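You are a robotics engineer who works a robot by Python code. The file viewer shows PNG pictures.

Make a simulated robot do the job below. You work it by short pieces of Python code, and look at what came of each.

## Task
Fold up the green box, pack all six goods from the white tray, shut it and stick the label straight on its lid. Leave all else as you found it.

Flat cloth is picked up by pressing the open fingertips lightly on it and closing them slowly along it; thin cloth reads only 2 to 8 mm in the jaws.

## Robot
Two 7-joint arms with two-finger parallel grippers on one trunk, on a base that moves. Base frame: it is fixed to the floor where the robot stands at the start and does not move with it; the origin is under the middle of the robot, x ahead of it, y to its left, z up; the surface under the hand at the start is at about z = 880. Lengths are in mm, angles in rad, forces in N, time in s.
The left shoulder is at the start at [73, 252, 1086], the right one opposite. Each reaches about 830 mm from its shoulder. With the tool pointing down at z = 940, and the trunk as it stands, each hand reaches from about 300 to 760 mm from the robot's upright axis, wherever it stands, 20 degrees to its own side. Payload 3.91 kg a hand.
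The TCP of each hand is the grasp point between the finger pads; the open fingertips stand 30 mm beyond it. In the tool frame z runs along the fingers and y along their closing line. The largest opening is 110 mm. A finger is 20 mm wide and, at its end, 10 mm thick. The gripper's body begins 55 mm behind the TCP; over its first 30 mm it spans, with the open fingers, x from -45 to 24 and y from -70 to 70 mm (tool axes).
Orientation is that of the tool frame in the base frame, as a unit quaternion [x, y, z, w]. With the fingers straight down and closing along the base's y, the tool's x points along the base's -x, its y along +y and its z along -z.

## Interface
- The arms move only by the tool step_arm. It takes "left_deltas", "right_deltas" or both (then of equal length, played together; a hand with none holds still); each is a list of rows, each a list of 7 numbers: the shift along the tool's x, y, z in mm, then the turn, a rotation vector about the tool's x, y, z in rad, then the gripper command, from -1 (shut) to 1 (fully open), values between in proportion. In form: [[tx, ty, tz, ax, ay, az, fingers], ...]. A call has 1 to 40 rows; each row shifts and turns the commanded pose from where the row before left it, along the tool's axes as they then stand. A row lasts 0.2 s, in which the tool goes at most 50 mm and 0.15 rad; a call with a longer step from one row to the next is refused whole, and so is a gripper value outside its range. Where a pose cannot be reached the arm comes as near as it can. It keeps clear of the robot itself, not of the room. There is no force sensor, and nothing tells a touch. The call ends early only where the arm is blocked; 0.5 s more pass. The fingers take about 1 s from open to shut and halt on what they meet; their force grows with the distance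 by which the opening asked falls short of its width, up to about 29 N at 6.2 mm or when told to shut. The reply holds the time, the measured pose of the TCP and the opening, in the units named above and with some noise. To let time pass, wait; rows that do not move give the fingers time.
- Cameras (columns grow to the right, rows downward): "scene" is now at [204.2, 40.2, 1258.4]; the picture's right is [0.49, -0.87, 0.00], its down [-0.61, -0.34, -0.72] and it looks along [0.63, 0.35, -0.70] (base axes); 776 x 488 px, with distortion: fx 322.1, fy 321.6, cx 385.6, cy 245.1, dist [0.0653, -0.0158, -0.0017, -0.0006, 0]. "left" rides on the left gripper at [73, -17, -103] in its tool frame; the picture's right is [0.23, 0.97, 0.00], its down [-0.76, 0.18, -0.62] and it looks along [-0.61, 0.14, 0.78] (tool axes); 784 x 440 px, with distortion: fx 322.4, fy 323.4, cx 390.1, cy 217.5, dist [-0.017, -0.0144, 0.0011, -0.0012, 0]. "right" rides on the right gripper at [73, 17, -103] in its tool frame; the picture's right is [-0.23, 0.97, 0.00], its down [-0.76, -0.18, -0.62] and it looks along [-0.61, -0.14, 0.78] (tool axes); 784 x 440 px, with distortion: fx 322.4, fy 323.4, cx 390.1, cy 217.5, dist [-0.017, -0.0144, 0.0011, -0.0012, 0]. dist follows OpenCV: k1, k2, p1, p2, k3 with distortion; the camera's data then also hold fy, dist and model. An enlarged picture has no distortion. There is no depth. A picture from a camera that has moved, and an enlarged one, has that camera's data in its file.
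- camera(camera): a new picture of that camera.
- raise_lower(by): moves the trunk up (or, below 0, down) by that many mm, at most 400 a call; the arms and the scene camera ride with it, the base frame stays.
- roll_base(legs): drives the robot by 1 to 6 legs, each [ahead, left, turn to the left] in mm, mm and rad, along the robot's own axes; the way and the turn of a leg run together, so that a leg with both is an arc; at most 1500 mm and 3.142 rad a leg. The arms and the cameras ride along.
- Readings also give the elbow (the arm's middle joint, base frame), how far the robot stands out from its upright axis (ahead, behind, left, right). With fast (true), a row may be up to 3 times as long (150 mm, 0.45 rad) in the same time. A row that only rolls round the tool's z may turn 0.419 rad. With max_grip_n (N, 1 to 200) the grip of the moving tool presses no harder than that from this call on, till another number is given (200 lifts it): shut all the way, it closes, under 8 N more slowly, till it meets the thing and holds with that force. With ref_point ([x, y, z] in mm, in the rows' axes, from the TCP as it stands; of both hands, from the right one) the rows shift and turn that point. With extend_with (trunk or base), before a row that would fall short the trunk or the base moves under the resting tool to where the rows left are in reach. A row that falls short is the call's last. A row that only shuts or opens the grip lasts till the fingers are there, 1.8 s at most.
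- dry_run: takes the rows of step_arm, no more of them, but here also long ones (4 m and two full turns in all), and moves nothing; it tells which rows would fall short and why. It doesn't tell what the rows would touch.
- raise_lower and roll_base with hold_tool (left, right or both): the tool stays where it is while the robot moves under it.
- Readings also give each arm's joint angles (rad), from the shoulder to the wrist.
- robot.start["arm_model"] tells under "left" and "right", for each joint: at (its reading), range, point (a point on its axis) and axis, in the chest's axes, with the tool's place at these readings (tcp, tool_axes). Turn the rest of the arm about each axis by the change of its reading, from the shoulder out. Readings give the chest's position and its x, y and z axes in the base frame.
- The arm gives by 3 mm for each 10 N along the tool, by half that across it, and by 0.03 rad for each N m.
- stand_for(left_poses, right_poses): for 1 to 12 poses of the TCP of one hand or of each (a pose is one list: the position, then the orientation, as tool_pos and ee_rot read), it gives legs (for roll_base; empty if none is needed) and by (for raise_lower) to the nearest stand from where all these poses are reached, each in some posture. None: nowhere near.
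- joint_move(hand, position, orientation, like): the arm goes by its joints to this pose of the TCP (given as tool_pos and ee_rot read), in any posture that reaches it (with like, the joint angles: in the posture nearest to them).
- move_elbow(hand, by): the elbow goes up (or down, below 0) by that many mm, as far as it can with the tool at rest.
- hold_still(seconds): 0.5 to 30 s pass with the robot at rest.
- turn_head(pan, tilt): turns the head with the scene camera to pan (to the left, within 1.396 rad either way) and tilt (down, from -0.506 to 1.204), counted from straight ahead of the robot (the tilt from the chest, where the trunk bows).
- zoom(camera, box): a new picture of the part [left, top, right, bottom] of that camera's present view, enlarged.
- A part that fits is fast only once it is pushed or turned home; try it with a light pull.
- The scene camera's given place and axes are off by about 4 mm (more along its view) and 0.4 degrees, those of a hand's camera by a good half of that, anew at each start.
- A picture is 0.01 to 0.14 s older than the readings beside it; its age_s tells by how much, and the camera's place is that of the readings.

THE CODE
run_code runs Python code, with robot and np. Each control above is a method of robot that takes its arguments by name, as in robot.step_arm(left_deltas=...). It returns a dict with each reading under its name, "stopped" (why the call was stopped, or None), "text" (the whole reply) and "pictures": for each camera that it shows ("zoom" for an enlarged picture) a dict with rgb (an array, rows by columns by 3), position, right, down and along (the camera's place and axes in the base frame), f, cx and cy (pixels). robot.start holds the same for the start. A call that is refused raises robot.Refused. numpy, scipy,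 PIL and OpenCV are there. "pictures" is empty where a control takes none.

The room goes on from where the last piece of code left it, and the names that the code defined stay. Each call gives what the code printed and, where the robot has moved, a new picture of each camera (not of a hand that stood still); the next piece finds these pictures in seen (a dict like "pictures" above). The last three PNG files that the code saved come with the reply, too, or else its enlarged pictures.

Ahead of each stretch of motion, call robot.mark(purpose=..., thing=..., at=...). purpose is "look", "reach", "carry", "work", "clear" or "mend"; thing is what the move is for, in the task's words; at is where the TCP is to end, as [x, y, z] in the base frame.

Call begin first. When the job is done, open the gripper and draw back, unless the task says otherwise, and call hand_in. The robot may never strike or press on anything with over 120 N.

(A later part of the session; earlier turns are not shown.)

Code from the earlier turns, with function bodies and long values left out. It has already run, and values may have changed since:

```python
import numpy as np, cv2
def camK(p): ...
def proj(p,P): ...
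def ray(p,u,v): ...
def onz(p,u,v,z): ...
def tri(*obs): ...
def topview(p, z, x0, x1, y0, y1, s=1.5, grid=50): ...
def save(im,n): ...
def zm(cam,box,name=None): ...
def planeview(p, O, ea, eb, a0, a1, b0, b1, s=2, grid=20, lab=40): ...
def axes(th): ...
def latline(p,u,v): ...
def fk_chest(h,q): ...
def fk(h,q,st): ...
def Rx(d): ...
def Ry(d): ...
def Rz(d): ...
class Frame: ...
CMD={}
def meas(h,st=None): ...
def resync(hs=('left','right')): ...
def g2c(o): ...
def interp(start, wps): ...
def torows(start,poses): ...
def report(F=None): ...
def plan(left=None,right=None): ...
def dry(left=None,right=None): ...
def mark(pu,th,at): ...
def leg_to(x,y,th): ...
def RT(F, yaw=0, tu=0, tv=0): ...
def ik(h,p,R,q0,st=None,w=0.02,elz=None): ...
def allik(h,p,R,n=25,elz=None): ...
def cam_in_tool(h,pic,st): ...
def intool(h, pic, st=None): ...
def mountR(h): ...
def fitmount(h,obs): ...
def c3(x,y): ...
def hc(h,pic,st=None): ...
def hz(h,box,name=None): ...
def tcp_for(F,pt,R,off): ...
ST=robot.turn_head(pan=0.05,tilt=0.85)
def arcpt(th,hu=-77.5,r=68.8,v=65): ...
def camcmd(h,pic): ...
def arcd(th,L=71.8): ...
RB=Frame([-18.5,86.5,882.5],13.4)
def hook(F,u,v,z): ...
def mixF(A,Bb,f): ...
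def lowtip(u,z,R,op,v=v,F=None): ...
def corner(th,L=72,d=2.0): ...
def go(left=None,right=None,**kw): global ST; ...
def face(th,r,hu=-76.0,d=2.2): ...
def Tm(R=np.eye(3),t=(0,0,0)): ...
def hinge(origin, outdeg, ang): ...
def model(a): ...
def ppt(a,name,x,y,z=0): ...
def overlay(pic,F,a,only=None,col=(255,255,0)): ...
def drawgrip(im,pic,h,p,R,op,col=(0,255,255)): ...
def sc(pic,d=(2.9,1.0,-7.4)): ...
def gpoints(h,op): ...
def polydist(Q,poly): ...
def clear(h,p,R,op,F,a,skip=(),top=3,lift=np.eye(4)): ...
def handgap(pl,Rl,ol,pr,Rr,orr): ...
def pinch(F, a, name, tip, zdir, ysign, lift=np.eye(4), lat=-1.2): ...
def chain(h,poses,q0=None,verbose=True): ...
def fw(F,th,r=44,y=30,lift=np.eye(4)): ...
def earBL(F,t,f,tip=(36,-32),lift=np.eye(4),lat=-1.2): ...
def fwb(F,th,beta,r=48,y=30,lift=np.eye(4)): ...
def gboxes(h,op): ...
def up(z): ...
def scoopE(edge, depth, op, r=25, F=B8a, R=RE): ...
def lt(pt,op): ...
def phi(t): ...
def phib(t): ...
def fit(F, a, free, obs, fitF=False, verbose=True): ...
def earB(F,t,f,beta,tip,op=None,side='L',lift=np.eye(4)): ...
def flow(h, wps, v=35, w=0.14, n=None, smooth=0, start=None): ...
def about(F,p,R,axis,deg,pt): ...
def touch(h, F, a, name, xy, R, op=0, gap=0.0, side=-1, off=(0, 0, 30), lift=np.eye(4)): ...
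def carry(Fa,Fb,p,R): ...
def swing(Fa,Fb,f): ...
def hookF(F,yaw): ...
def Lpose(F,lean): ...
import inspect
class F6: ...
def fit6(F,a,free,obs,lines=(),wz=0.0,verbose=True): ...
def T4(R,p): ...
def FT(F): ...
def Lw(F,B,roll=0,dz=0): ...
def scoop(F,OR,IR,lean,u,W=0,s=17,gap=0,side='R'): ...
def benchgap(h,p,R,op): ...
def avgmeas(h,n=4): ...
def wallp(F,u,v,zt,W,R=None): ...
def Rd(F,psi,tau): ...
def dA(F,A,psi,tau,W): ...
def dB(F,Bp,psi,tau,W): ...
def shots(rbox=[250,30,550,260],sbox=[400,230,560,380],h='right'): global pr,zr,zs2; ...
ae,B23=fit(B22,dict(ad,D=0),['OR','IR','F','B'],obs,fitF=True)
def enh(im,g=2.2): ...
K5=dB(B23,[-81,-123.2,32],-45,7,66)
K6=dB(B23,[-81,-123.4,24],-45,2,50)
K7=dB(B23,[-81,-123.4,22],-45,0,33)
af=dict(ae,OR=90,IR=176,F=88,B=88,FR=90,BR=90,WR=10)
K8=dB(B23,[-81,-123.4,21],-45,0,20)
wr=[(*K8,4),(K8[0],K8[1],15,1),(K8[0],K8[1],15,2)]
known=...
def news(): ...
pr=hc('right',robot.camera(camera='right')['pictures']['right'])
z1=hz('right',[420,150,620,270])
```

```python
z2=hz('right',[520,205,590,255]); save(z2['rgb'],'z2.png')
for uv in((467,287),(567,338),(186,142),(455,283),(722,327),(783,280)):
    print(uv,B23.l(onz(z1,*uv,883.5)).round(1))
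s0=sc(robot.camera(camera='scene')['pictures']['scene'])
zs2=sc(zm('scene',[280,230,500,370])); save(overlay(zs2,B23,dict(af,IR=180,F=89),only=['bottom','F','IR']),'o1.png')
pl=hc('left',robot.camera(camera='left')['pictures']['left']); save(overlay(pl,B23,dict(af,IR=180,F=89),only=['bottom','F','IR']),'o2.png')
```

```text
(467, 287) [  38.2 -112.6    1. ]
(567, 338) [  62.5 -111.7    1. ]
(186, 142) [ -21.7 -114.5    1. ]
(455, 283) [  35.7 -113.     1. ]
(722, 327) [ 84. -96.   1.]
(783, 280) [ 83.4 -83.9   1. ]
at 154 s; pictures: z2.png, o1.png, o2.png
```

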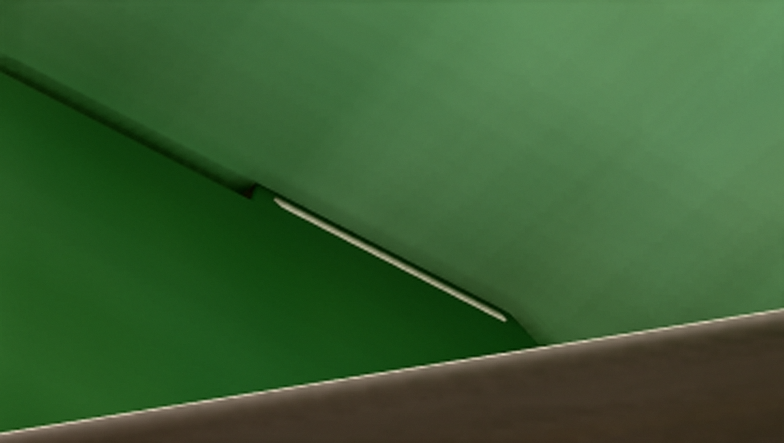

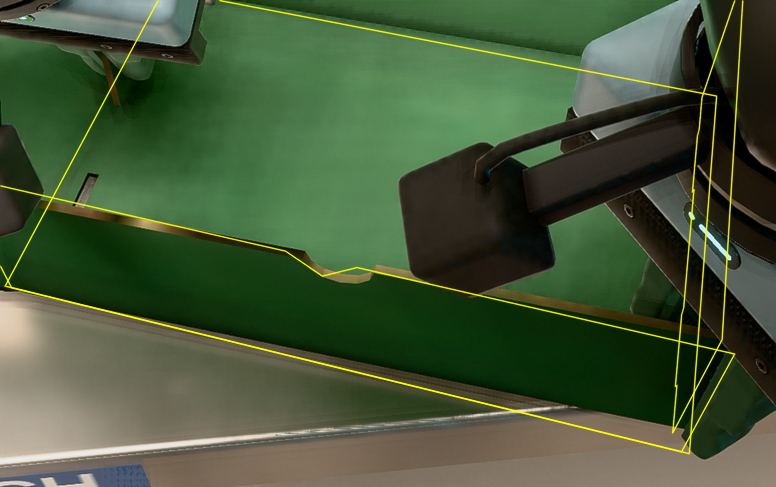

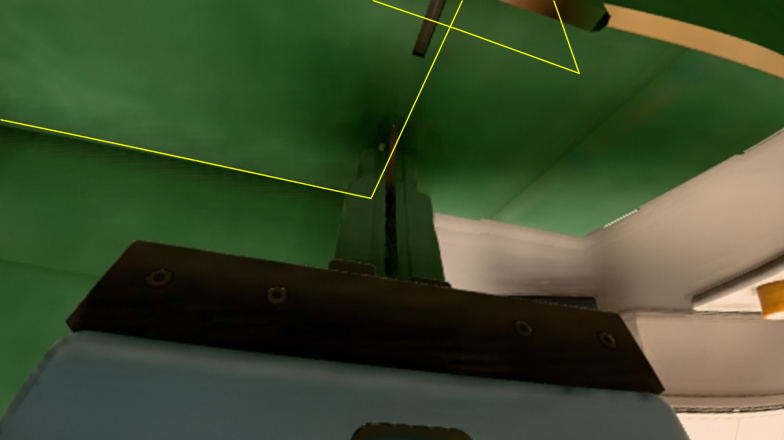

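```python
p,R=CMD['right'][:2]
p1=p+R@[0,-0.8,0]
wr=[(p1,R,6,2),(p1+[0,0,-12],R,6,4)]
mark('work','green box: press the right inner wall out and down into its slots',wr[-1][0])
go(None,wr); report(B23); news()
pr=hc('right',robot.camera(camera='right')['pictures']['right'])
z1=hz('right',[420,150,620,270]); save(z1['rgb'],'z1.png')
```

```text
left box [ 11.1 117.5  44.2] err [2.1 1.5 3. ] rot [-1.1 -0.2  0.6] open 2.1 q [2.295, 0.66, -1.738, 2.11, 1.258, -1.363, 1.365] elb [222.3, 588.0, 1134.1]
right box [ -73.4 -114.6   51.2] err [ 1.1  2.3 12.2] rot [ 0.9 -1.1 -1. ] open 16.9 q [2.429, 0.52, -1.766, 2.225, -1.391, 1.37, -0.475] elb [421.6, -208.9, 1174.4]
NEWS []
at 155 s; pictures: scene, z1.png
```

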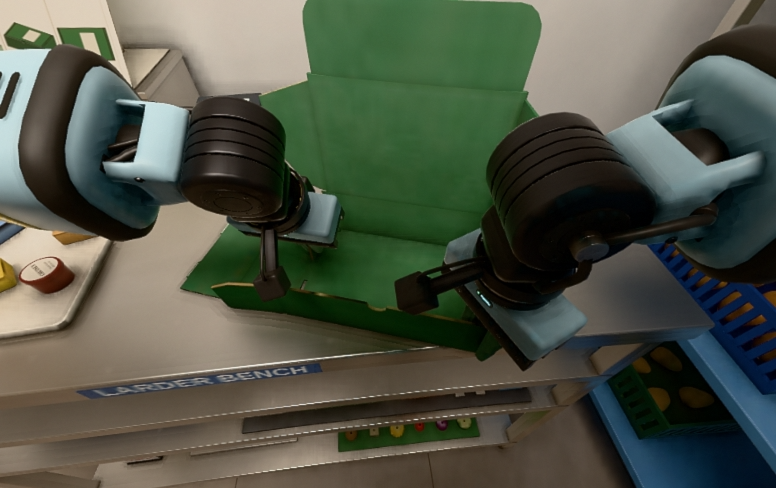

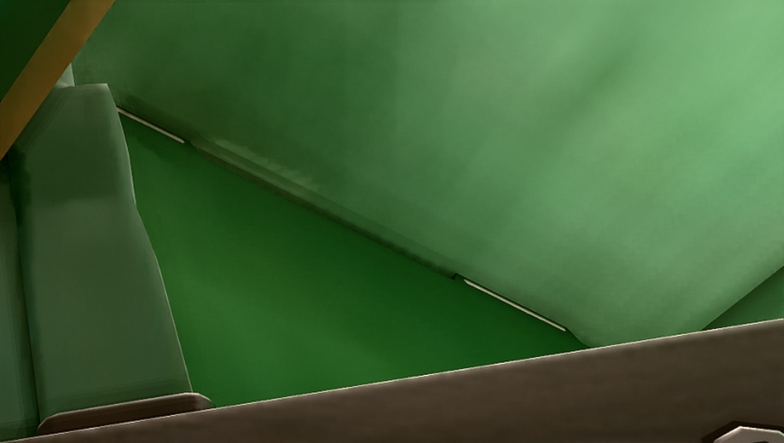

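```python
z2=hz('right',[510,190,610,250]); 
im=z2['rgb'].astype(float); im=np.clip((im/im.max())**0.6*255,0,255).astype(np.uint8); save(im,'z2.png')
z3=hz('right',[340,190,470,280]); im=z3['rgb'].astype(float); im=np.clip((im/255)**0.45*300,0,255).astype(np.uint8); save(im,'z3.png')
pl=hc('left',robot.camera(camera='left')['pictures']['left']); save(pl['rgb'],'pl.png')
```

```text
at 155 s; pictures: z2.png, z3.png, pl.png
```

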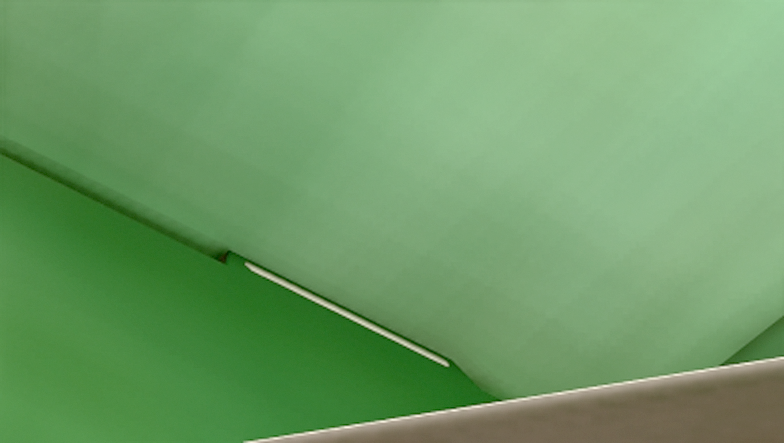

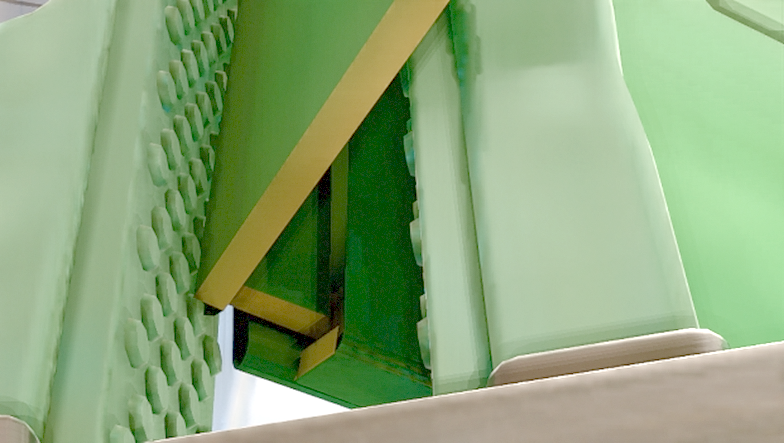

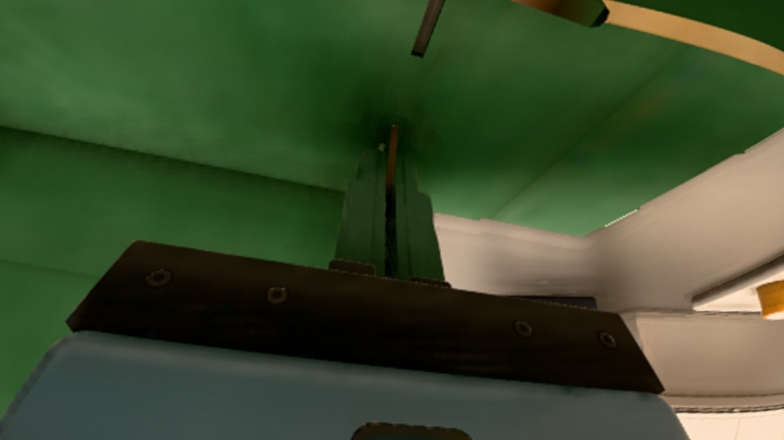

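```python
obs=[(z3,'F',72,119.5,(215,298)),(z3,'OR',72.5,-79,(243,362)),(z1,'IR',72,29,(465,281)),(z1,'IR',72,53,(565,329)),(z1,'IR',72,-29,(184,141)),(pl,'bottom',-27,115.5,(419,55)),
     (zs2,'bottom',-27,115.5,(93,175)),(zs2,'F',72,11,(376,269)),(zs2,'bottom',-77.5,119.5,(9,285))]
ag,B24=fit(B23,dict(af,IR=177),['IR','F'],obs,fitF=True)
p,R=meas('right'); print(B24.l(p).round(1),np.degrees(np.arctan2(*(B24.R.T@R)[[0,1],1])).round(1))
def dC(F,u,v,zt,psi,W,tau=0): R=Rd(F,psi,tau); return (F.w([u,v,zt])-R@[0,0,30],R,W)
c=B24.l(p)
wr=[(p+[0,0,0.5],R,22,2),(*dC(B24,c[0]+6,c[1]-3,21,-35,26),2),(*dC(B24,-64,-117,19,-20,27),2),(*dC(B24,-48,-118,16,-5,21),2),(*dC(B24,-30,-118.7,13,0,17),2),(*dC(B24,-30,-118.9,13,0,3),3)]
for P in wr: print(B24.l(P[0]).round(0),clear('right',*P[:3],B24,dict(ag,IR=172),top=5))
dry(None,wr);
```

```text
{'IR': 176.6, 'F': 85.6} [ 4.  -0.7  1.4] res [ 0.4  1.3  0.9  0.2 -0.6 -0.7 -0.9 -0.4  0.7 -0.3 -2.3  0.1 -3.6  0.5
 -3.2  0.2  3.8  0.4]
[ -80.  -112.1   51.2] 47.4
[ -80. -112.   52.] [(0, 'shank+1', 'IR'), (0, 'tip+1', 'IR'), (1, 'tip+1', 'F'), (2, 'shank+1', 'F'), (3, 'tip-1', 'OR')]
[ -74. -115.   51.] [(0, 'shank+1', 'IR'), (0, 'tip+1', 'IR'), (3, 'shank-1', 'OR'), (3, 'shank-1', 'F'), (3, 'tip-1', 'OR')]
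[ -64. -117.   49.] [(0, 'tip+1', 'IR'), (1, 'shank+1', 'IR'), (2, 'shank-1', 'OR'), (2, 'tip-1', 'OR'), (5, 'shank-1', 'FR')]
[ -48. -118.   46.] [(0, 'tip+1', 'IR'), (1, 'shank+1', 'IR'), (3, 'shank-1', 'OR'), (3, 'tip-1', 'OR'), (5, 'shank-1', 'SR')]
[ -30. -119.   43.] [(0, 'shank+1', 'IR'), (0, 'tip+1', 'IR'), (3, 'tip-1', 'OR'), (3, 'shank-1', 'OR'), (5, 'shank-1', 'SR')]
[ -30. -119.   43.] [(0, 'shank+1', 'IR'), (0, 'shank-1', 'FR'), (0, 'tip+1', 'IR'), (0, 'tip-1', 'FR'), (1, 'shank-1', 'SR')]
rows 13 | every row is in reach
at 155 s; pictures: scene
```

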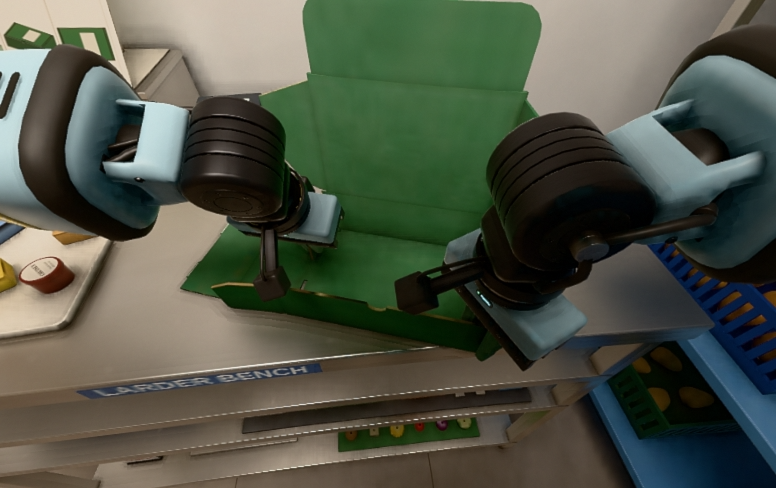

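```python
wr=[(p+[0,0,0.5],R,22,2),(*dC(B24,-73,-115,21,-35,26),2),(*dC(B24,-64,-117,18,-18,25),2),(*dC(B24,-56,-118.5,14,0,18),3),(*dC(B24,-56,-118.9,14,0,2),3),(*dC(B24,-56,-118.9,14,0,2),1)]
mark('work','green box: squeeze the right inner wall against the ears so that its tabs drop in',wr[-1][0])
go(None,wr); report(B24); news()
pr=hc('right',robot.camera(camera='right')['pictures']['right'])
z1=hz('right',[340,100,600,270]); save(z1['rgb'],'z1.png')
```

```text
left box [ 12.  120.5  45.1] err [4.1 3.9 3.9] rot [-0.9 -0.4  1.5] open 2.5 q [2.299, 0.66, -1.738, 2.108, 1.257, -1.37, 1.377] elb [222.1, 587.0, 1133.3]
right box [ -58.3 -120.7   46.3] err [-2.3 -1.8  2.3] rot [-0.2  0.2  1.2] open 8.9 q [2.37, 0.55, -1.733, 2.161, -1.395, 1.431, -1.401] elb [425.5, -220.4, 1157.6]
NEWS []
at 159 s; pictures: scene, right, z1.png
```

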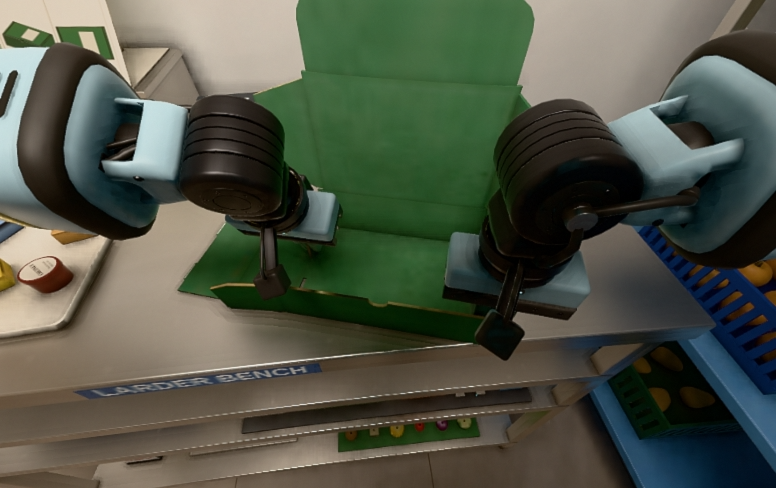

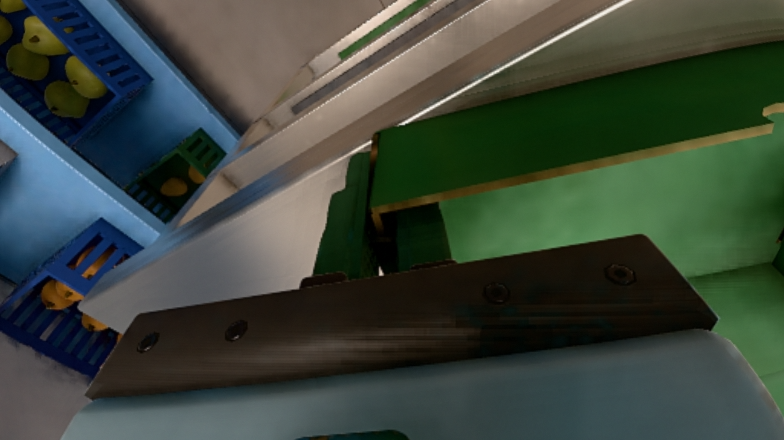

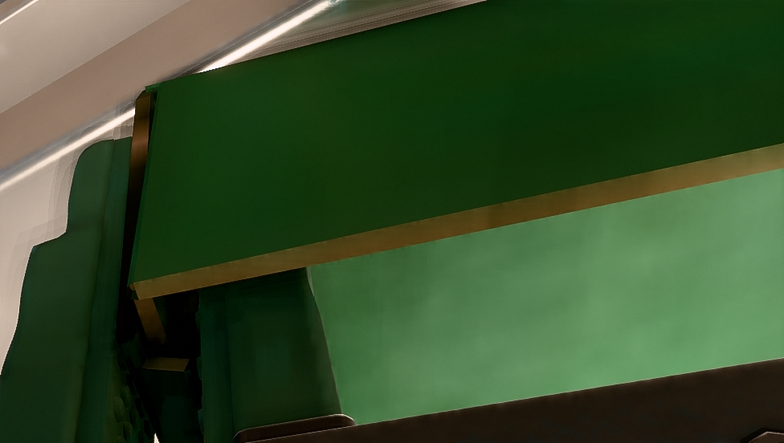

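```python
z3=hz('right',[350,190,440,280]); im=z3['rgb'].astype(float); im=np.clip((im/255)**0.45*320,0,255).astype(np.uint8); save(im,'z3.png'); print(im.shape)
zs2=sc(zm('scene',[400,200,520,300])); save(zs2['rgb'],'zs2.png')
pl=hc('left',robot.camera(camera='left')['pictures']['left']); save(pl['rgb'],'pl.png')
s0=sc(robot.camera(camera='scene')['pictures']['scene'])
```

```text
(443, 784, 3)
at 159 s; pictures: z3.png, zs2.png, pl.png
```

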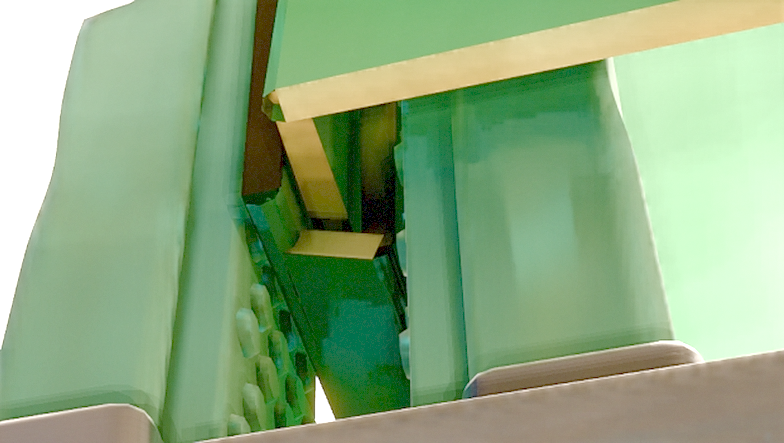

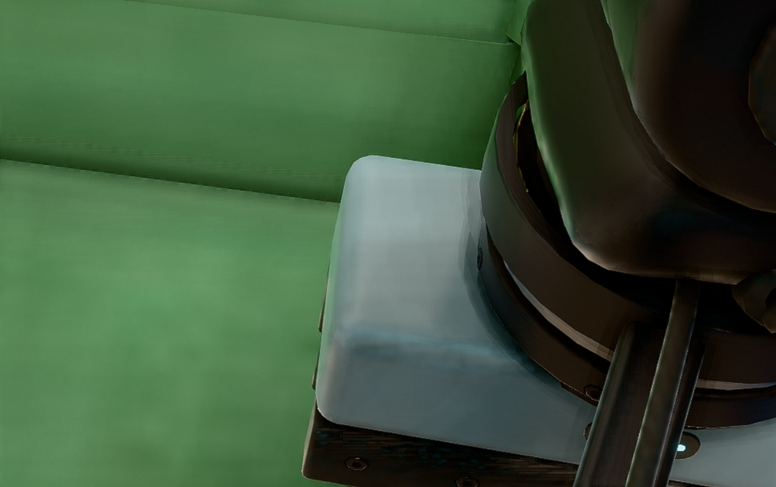

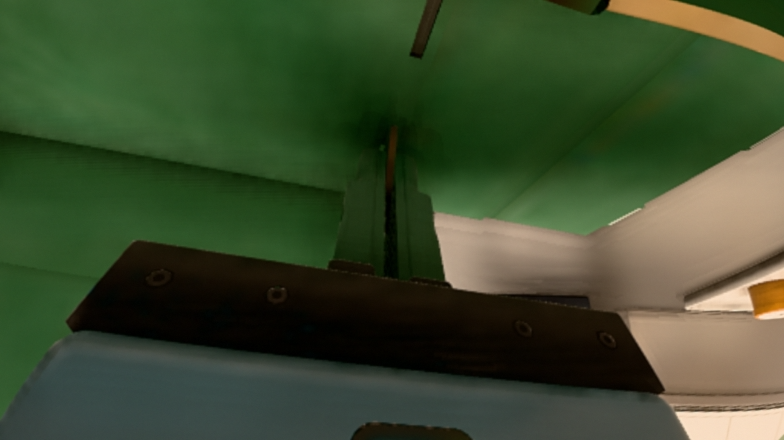

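```python
p,R=meas('right')
def ontool(pic,uv,x):
    d=np.array(ray(pic,*uv)); d=d[-3:] if d.ndim==1 else d[-1]
    o=(pic['position']-p)@R; d=d@R; return o+d*(x-o[0])/d[0]
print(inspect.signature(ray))
for x in(14,18,22):
    Q=[ontool(z3,uv,x) for uv in((301,231),(384,235),(285,252),(372,259))]
    print(x,np.round(Q,1).tolist(),np.degrees(np.arctan2(Q[0][2]-Q[1][2],Q[1][1]-Q[0][1])).round(1),np.degrees(np.arctan2(Q[2][2]-Q[3][2],Q[3][1]-Q[2][1])).round(1))
```

```text
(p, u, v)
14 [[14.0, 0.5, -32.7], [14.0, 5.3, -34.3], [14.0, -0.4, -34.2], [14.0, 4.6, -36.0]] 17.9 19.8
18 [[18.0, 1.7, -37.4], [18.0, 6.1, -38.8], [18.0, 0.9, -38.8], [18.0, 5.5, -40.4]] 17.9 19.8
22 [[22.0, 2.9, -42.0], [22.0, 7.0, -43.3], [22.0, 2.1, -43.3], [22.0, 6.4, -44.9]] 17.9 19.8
at 159 s; pictures: none, as the robot has not moved
```

```python
wr=[(*dC(B24,-56,-119.5,16,0,26),2),(*dC(B24,-50,-119.5,45,0,26),2)]
mark('work','green box: press the top of the right side wall down',wr[-1][0])
go(None,wr); report(B24); news()
pr=hc('right',robot.camera(camera='right')['pictures']['right'])
z3=hz('right',[340,110,500,280]); im=z3['rgb'].astype(float); im=np.clip((im/255)**0.5*300,0,255).astype(np.uint8); save(im,'z3.png')
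```

```text
left box [ 10.3 117.1  43.4] err [2.5 0.5 2.2] rot [-1.1 -0.1  0.6] open 1.9 q [2.295, 0.66, -1.738, 2.11, 1.258, -1.363, 1.367] elb [221.3, 587.9, 1134.0]
right box [ -49.4 -120.    74.6] err [ 0.6 -0.5 -0.4] rot [0.5 0.2 0.2] open 24.6 q [2.414, 0.56, -1.698, 2.129, -1.328, 1.459, -1.426] elb [422.0, -224.3, 1173.3]
NEWS []
at 160 s; pictures: scene, right, z3.png
```

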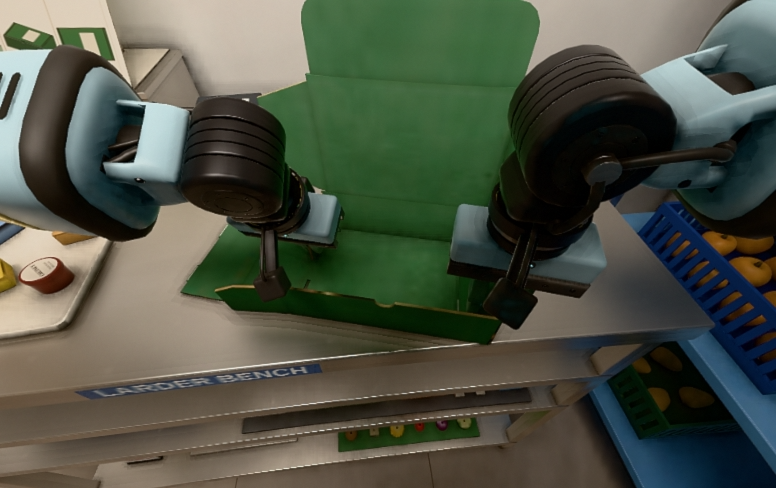

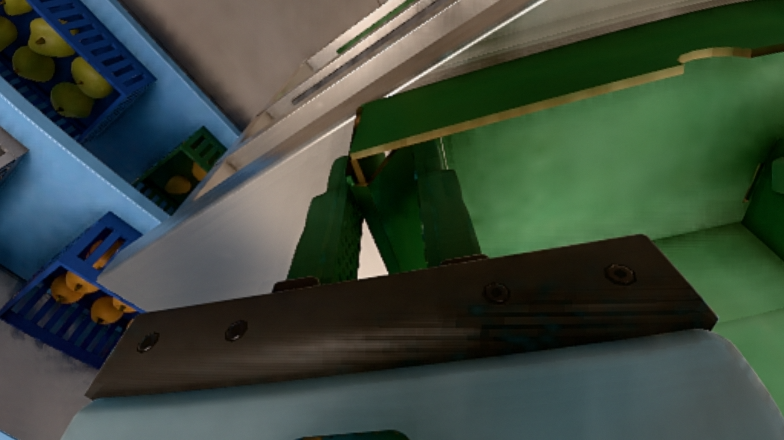

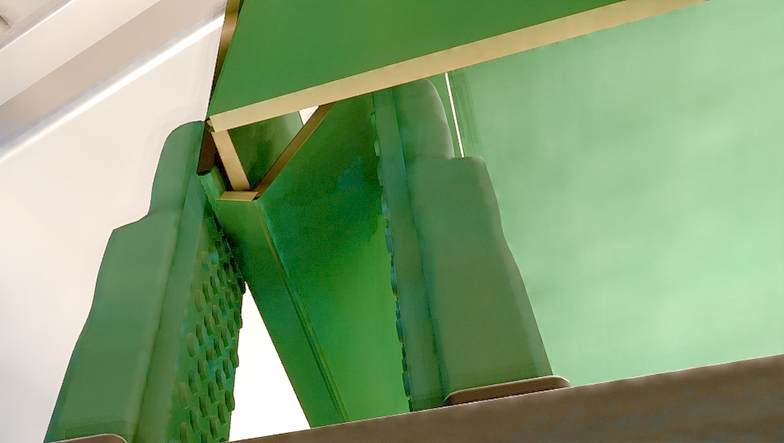

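```python
pl=hc('left',robot.camera(camera='left')['pictures']['left'])
zs2=sc(zm('scene',[200,230,520,380])); save(zs2['rgb'],'zs2.png'); save(pl['rgb'],'pl.png')
```

```text
at 160 s; pictures: zs2.png, pl.png
```

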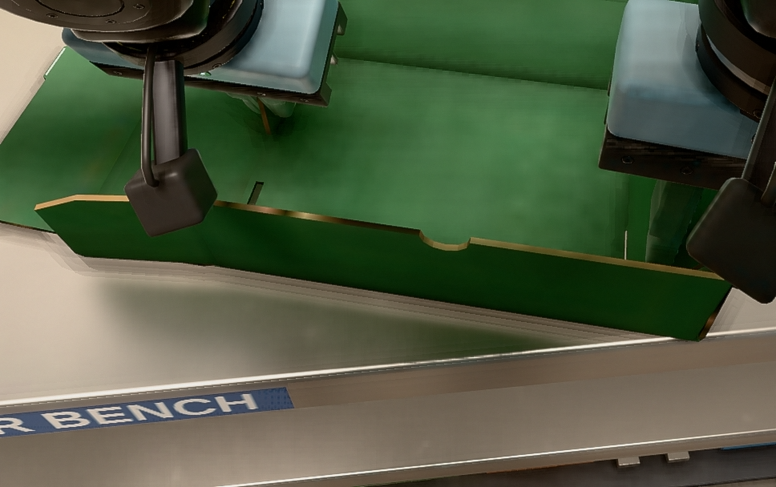

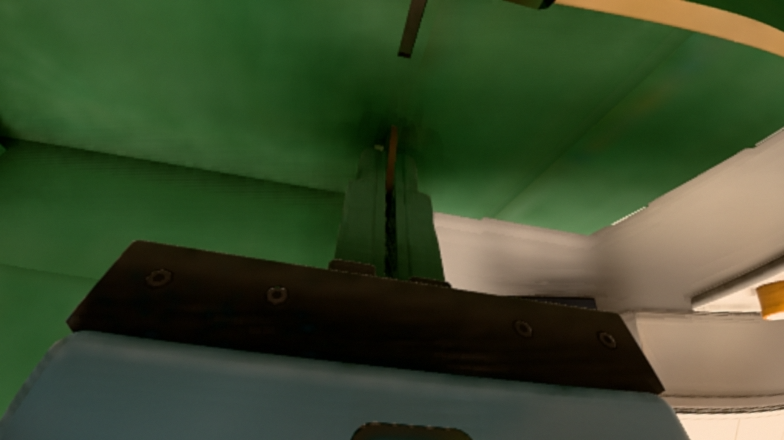

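```python
obs=[(z3,'F',72,119.5,(210,126)),(z3,'OR',72.5,-79,(204,174)),(pr,'F',72,11,(682,60)),(pr,'F',72,-11,(752,52)),(pr,'bottom',77.5,119.5,(742,220)),(pl,'bottom',-27,115.5,(404,56)),(pl,'IL',70,-73,(592,235)),
     (zs2,'bottom',-27,115.5,(259,183)),(zs2,'F',72,11,(471,241)),(zs2,'F',72,-11,(420,232)),(zs2,'bottom',-77.5,119.5,(210,264)),(zs2,'bottom',-77.5,-119.5,(698,337))]
ah,B25=fit(B24,dict(ag,IR=155),['OR','F'],obs,fitF=True)
p,R=meas('right'); print(B25.l(p).round(1),RB.l(B25.w([0,0,0])),B25.deg-RB.deg)
def dP(F,u,v,zt,beta,W,psi=0): R=RT(F,psi,-beta,0); return (F.w([u,v,zt])-R@[0,0,30],R,W)
c=B25.l(p)
P1=dP(B25,c[0]-2,-119.5,32,14,22); P2=dP(B25,c[0]-3,-119,18,29,15); P3=dP(B25,c[0]-3,-118.9,17,29,4)
for P in(P1,P2,P3): print(B25.l(P[0]).round(0),[x for x in clear('right',*P,B25,dict(ah,IR=180,OR=90,B=88,D=-2,WR=10),top=40) if not(x[1][:3] in('tip','sha','mou') and x[2] in('IR','OR','SR','FR'))][:6])
dry(None,[(*P1,3),(*P2,3),(*P3,2)]);
```

```text
{'OR': 89.2, 'F': 82.6} [ 7.7 -3.2  3.9] res [ 0.1  0.2  0.4  1.5 -0.7  3.2 -2.  -0.5  1.8  0.9 -0.9 -1.6 -3.5 -2.
 -2.9  2.  -1.9  1.7 -2.1  2.4  2.6  1.  -3.9  0.3]
[ -65.  -112.6   74.6] [472.78661266   7.23222739   0.        ] -6.413702819418258
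[ -60. -119.   61.] [(5, 'tip+1', 'F'), (12, 'tip-1', 'F'), (14, 'shank+1', 'F'), (18, 'shank-1', 'F'), (30, 'tip+1', 'bottom'), (31, 'tip-1', 'bottom')]
[ -53. -119.   44.] [(0, 'barrel', 'D'), (0, 'barrel', 'T'), (0, 'barrel', 'WR'), (2, 'side', 'SR'), (4, 'tip+1', 'F'), (4, 'side', 'IR')]
[ -53. -119.   43.] [(0, 'barrel', 'D'), (0, 'barrel', 'T'), (0, 'barrel', 'WR'), (1, 'side', 'SR'), (3, 'side', 'OR'), (3, 'side', 'IR')]
rows 8 | every row is in reach
at 160 s; pictures: scene
```

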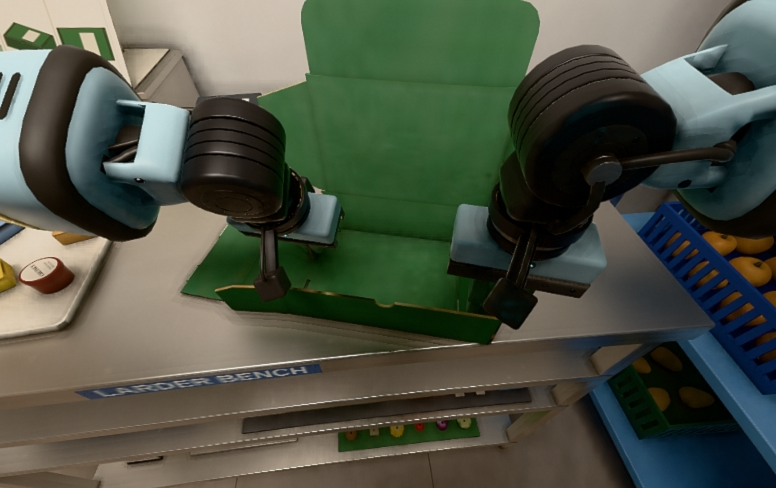

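```python
P1=dP(B25,-65,-113.5,33,12,23); P2=dP(B25,-65,-117,20,27,16); P3=dP(B25,-65,-118.7,17.5,28,3); P4=dP(B25,-65,-118.7,5,28,4.5)
wr=[(*P1,2),(*P2,3),(*P3,3),(P4[0],P4[1],3,4)]
mark('work','green box: squeeze the right wall and press its top down with the palm',P4[0])
go(None,wr); report(B25); news()
p,R=meas('right'); print('tip',B25.l(p+30*R[:,2]).round(1))
pr=hc('right',robot.camera(camera='right')['pictures']['right'])
z3=hz('right',[330,110,520,280]); im=z3['rgb'].astype(float); im=np.clip((im/255)**0.5*300,0,255).astype(np.uint8); save(im,'z3.png')
zs2=sc(zm('scene',[420,220,540,350])); save(zs2['rgb'],'zs2.png')
```

```text
left box [ 11.1 121.2  44.2] err [2.8 1.8 3. ] rot [-1.   0.1  1. ] open 1.9 q [2.293, 0.658, -1.74, 2.108, 1.258, -1.365, 1.37] elb [221.3, 587.9, 1134.0]
right box [ -49.  -116.3   41. ] err [1.9 2.4 9.5] rot [-0.3 -1.  -0.3] open 9.3 q [2.224, 0.529, -1.702, 1.782, -1.026, 1.59, -1.799] elb [435.8, -211.0, 1117.0]
NEWS []
tip [ -62.7 -116.4   14.3]
at 163 s; pictures: scene, right, z3.png, zs2.png
```

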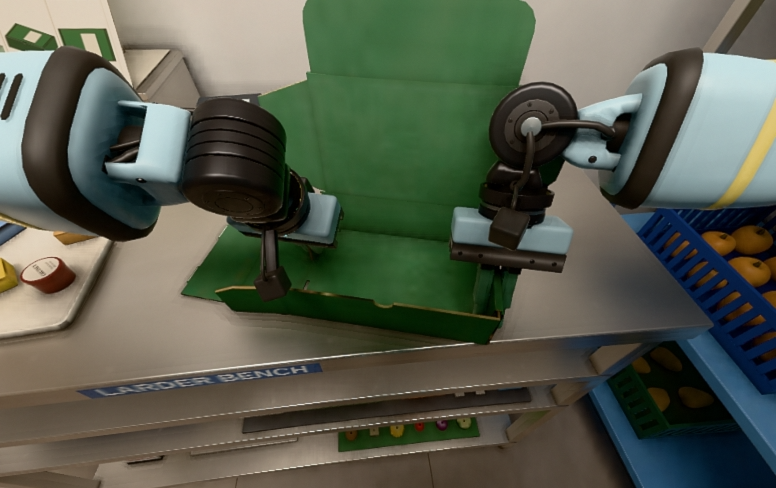

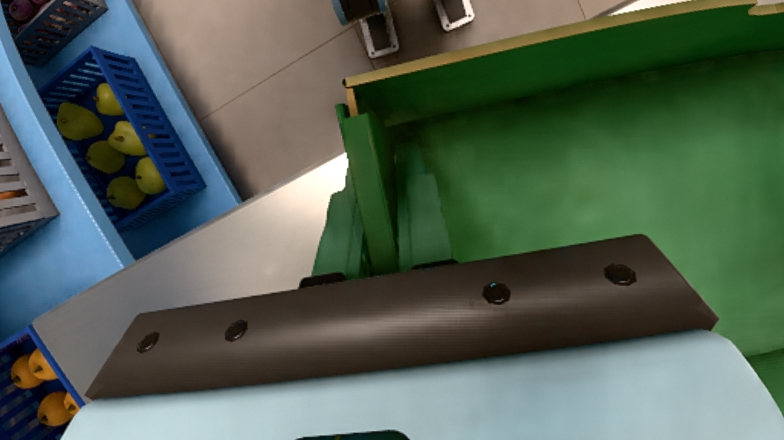

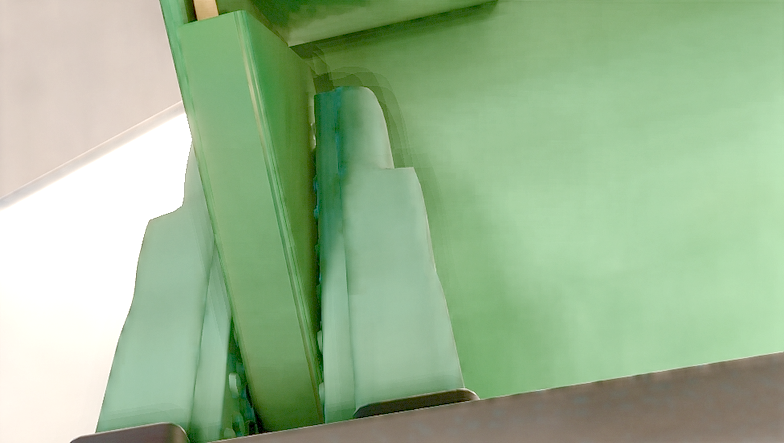

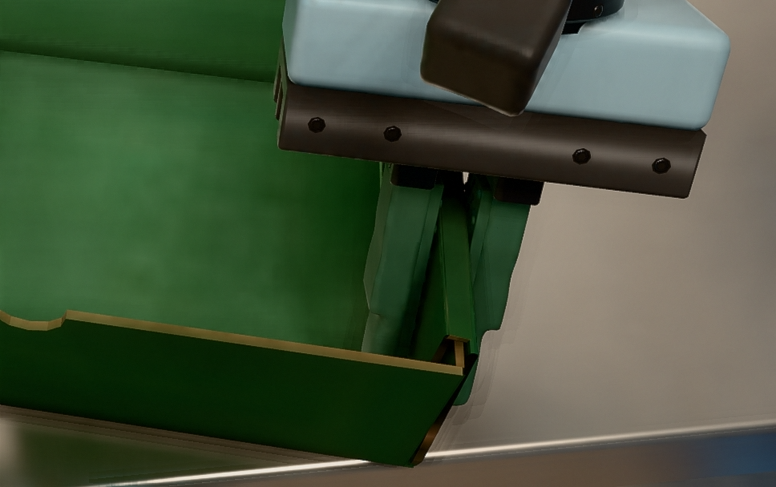

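```python
def br(pic,nm,g=0.5,k=300): save(np.clip((pic['rgb']/255.)**g*k,0,255).astype(np.uint8),nm)
zs3=sc(zm('scene',[480,302,512,324])); br(zs3,'zs3.png')
z3=hz('right',[325,70,425,150]); br(z3,'z3.png')
z4=sc(zm('scene',[470,255,530,300])); br(z4,'z4.png')
```

```text
at 163 s; pictures: zs3.png, z3.png, z4.png
```

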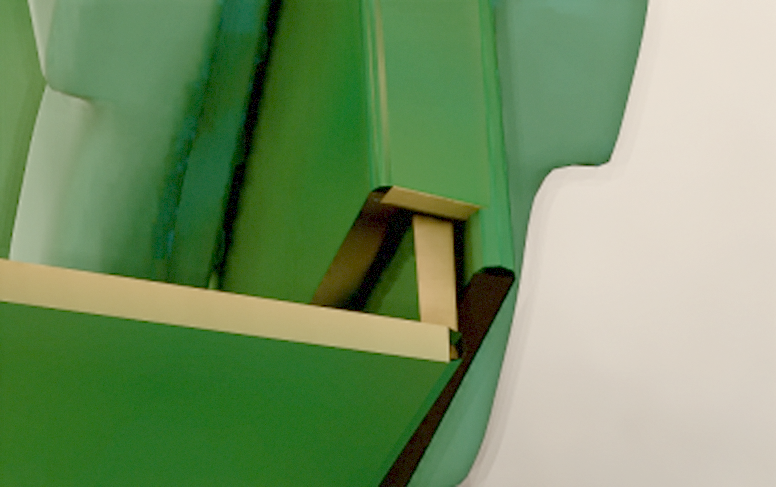

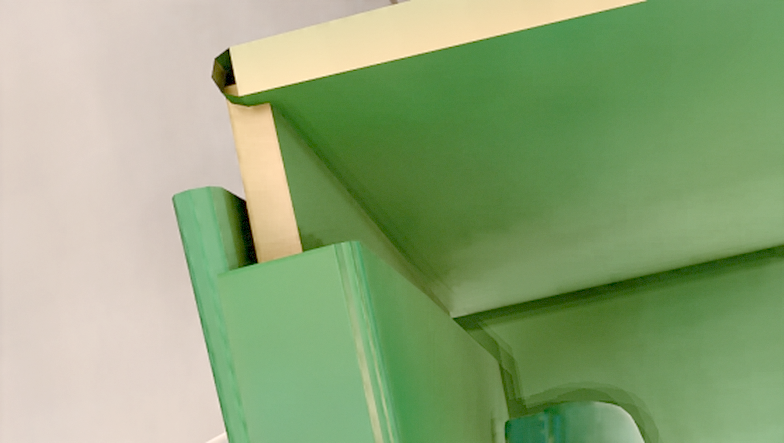

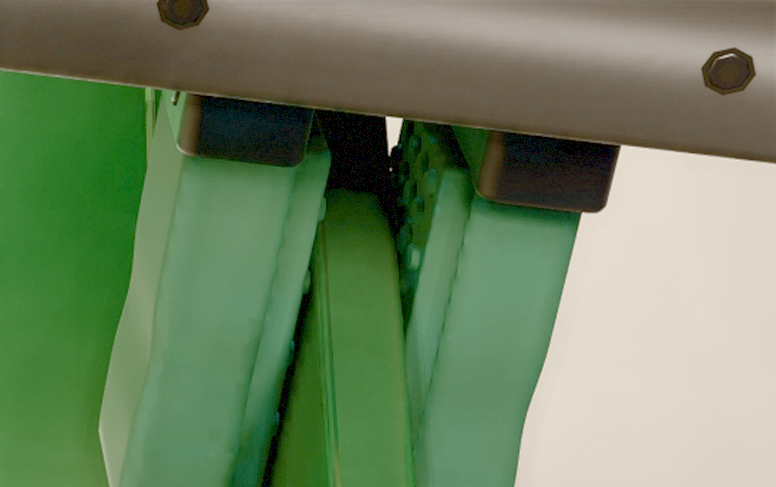

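```python
def onplane(pic,uv,F,ax,val):
    d=np.array(ray(pic,*uv)); d=d[-3:] if d.ndim==1 else d[-1]
    o=F.l(pic['position']); d=d@F.R; return o+d*(val-o[ax])/d[ax]
for pic,A,Bq,e0,e1 in((zs3,(390,187),(481,207),(0,259),(449,326)),(z3,(335,243),(217,275),(640,3),(232,48))):
    a_,b_=onplane(pic,A,B25,0,-75.5),onplane(pic,Bq,B25,0,-75.5)
    c_,d_=onplane(pic,e0,B25,0,-85),onplane(pic,e1,B25,0,-85)
    print(a_.round(1),b_.round(1),np.degrees(np.arctan2(a_[2]-b_[2],a_[1]-b_[1])).round(1),'ref',np.degrees(np.arctan2(c_[2]-d_[2],c_[1]-d_[1])).round(1))
```

```text
[ -75.5 -115.    71.8] [ -75.5 -120.8   70.9] 8.3 ref 0.8
[ -75.5 -107.1  104. ] [ -75.5 -111.3  103.2] 10.9 ref -31.1
at 163 s; pictures: none, as the robot has not moved
```

```python
P5=dP(B25,-65,-118.2,-1,28,3)
mark('work','green box: press the right wall\'s top down until its tabs are home',P5[0])
go(None,[(*P5,3)]); report(B25); news()
p,R=meas('right'); print('tip',B25.l(p+30*R[:,2]).round(1))
zs3=sc(zm('scene',[480,302,512,324])); br(zs3,'zs3.png')
z4=sc(zm('scene',[470,255,530,300])); br(z4,'z4.png')
```

```text
left box [ 11.1 121.1  44.2] err [2.8 1.7 3. ] rot [-1.   0.1  1. ] open 1.9 q [2.292, 0.658, -1.74, 2.107, 1.258, -1.363, 1.37] elb [221.3, 587.9, 1134.0]
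right box [ -47.6 -118.    39.8] err [ 3.3  0.2 14.3] rot [-0.1 -1.9 -0.3] open 9.2 q [2.222, 0.531, -1.702, 1.791, -1.042, 1.58, -1.796] elb [435.8, -211.0, 1117.0]
NEWS []
tip [ -60.8 -118.    12.9]
at 164 s; pictures: scene, zs3.png, z4.png
```

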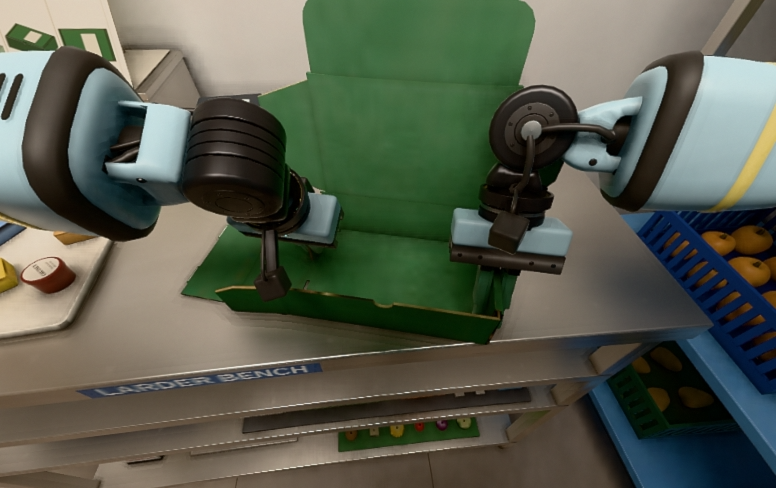

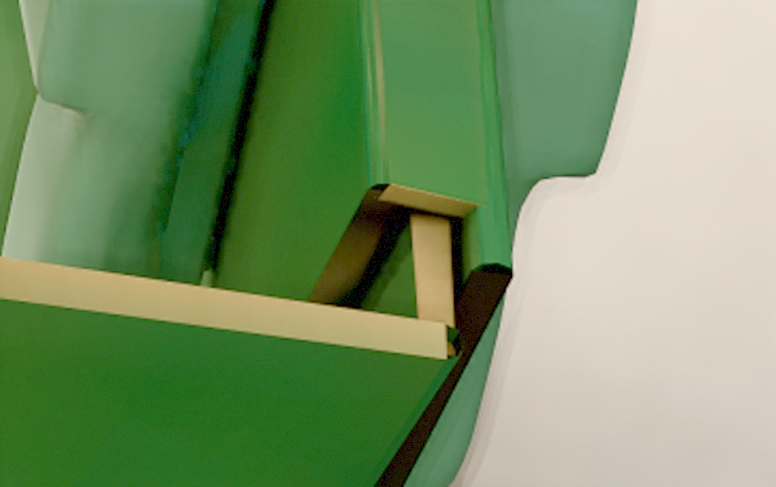

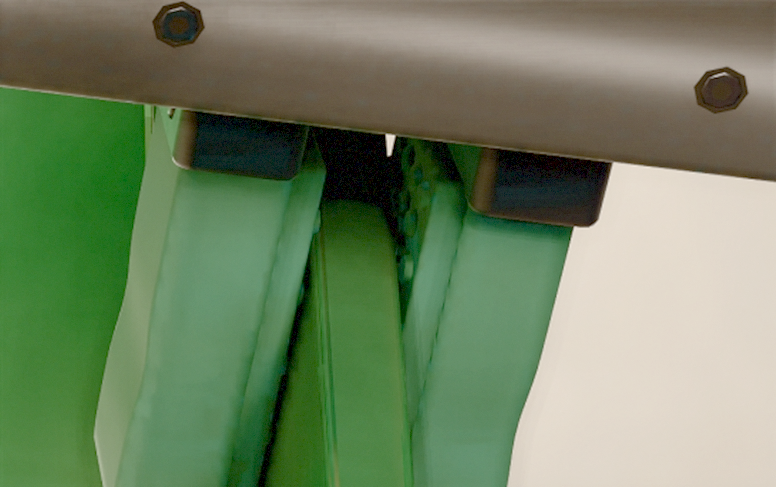

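```python
P6=dP(B25,-62,-118.3,16,28,3); P7=dP(B25,-61,-118.3,19,28,26)
mark('work','green box: check that the right wall\'s tabs hold',P7[0])
go(None,[(*P6,2),(*P7,2),(*P7,1)]); report(B25)
pr=hc('right',robot.camera(camera='right')['pictures']['right'])
z3=hz('right',[320,70,500,280]); br(z3,'z3.png')
zs3=sc(zm('scene',[455,270,535,330])); br(zs3,'zs3.png')
```

```text
left box [ 11.5 120.7  44.4] err [3.2 1.2 3.2] rot [-1.1  0.3  0.8] open 1.9 q [2.295, 0.658, -1.738, 2.108, 1.264, -1.363, 1.367] elb [221.3, 587.9, 1134.0]
right box [ -46.3 -116.2   45.2] err [ 0.6  2.1 -0.3] rot [ 0.1 -0.4  0.1] open 25.8 q [2.22, 0.527, -1.688, 1.773, -1.016, 1.602, -1.806] elb [437.6, -209.6, 1118.6]
at 165 s; pictures: scene, right, z3.png, zs3.png
```

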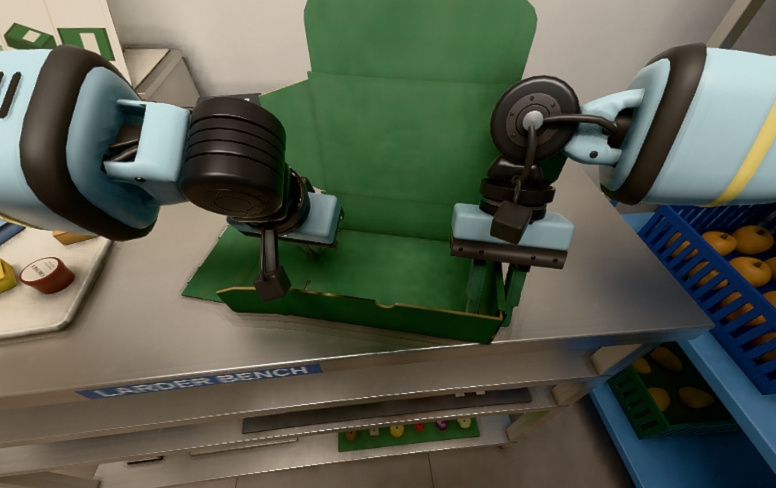

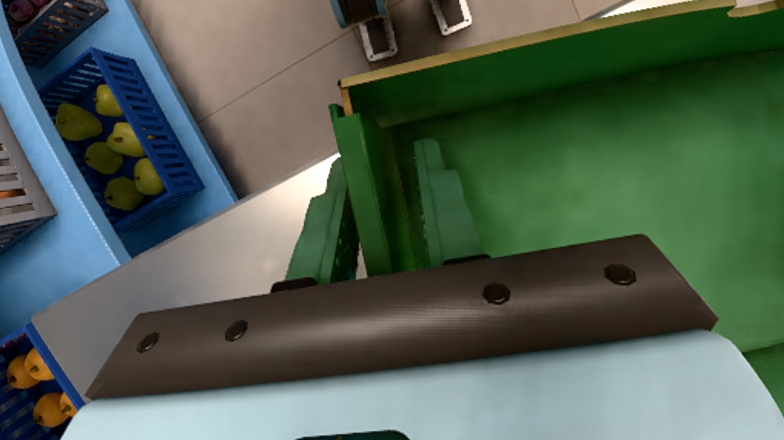

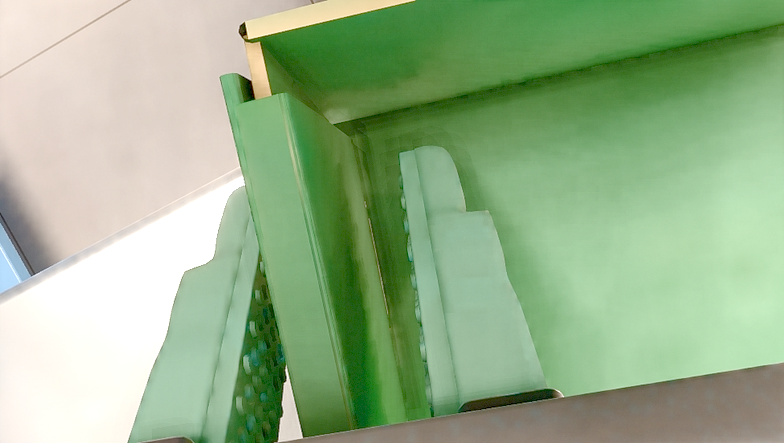

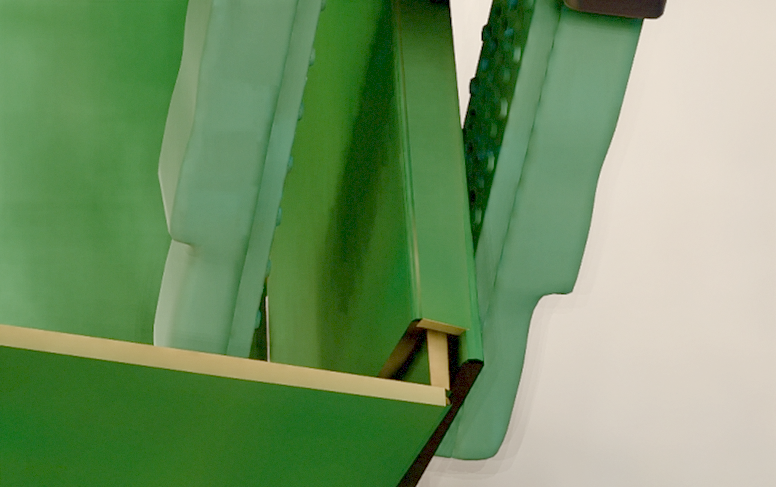

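```python
z3=hz('right',[365,150,445,230]); br(z3,'z3.png',0.55,330)
zs3=sc(zm('scene',[470,298,500,320])); br(zs3,'zs3.png',0.55,330)
```

```text
at 165 s; pictures: z3.png, zs3.png
```

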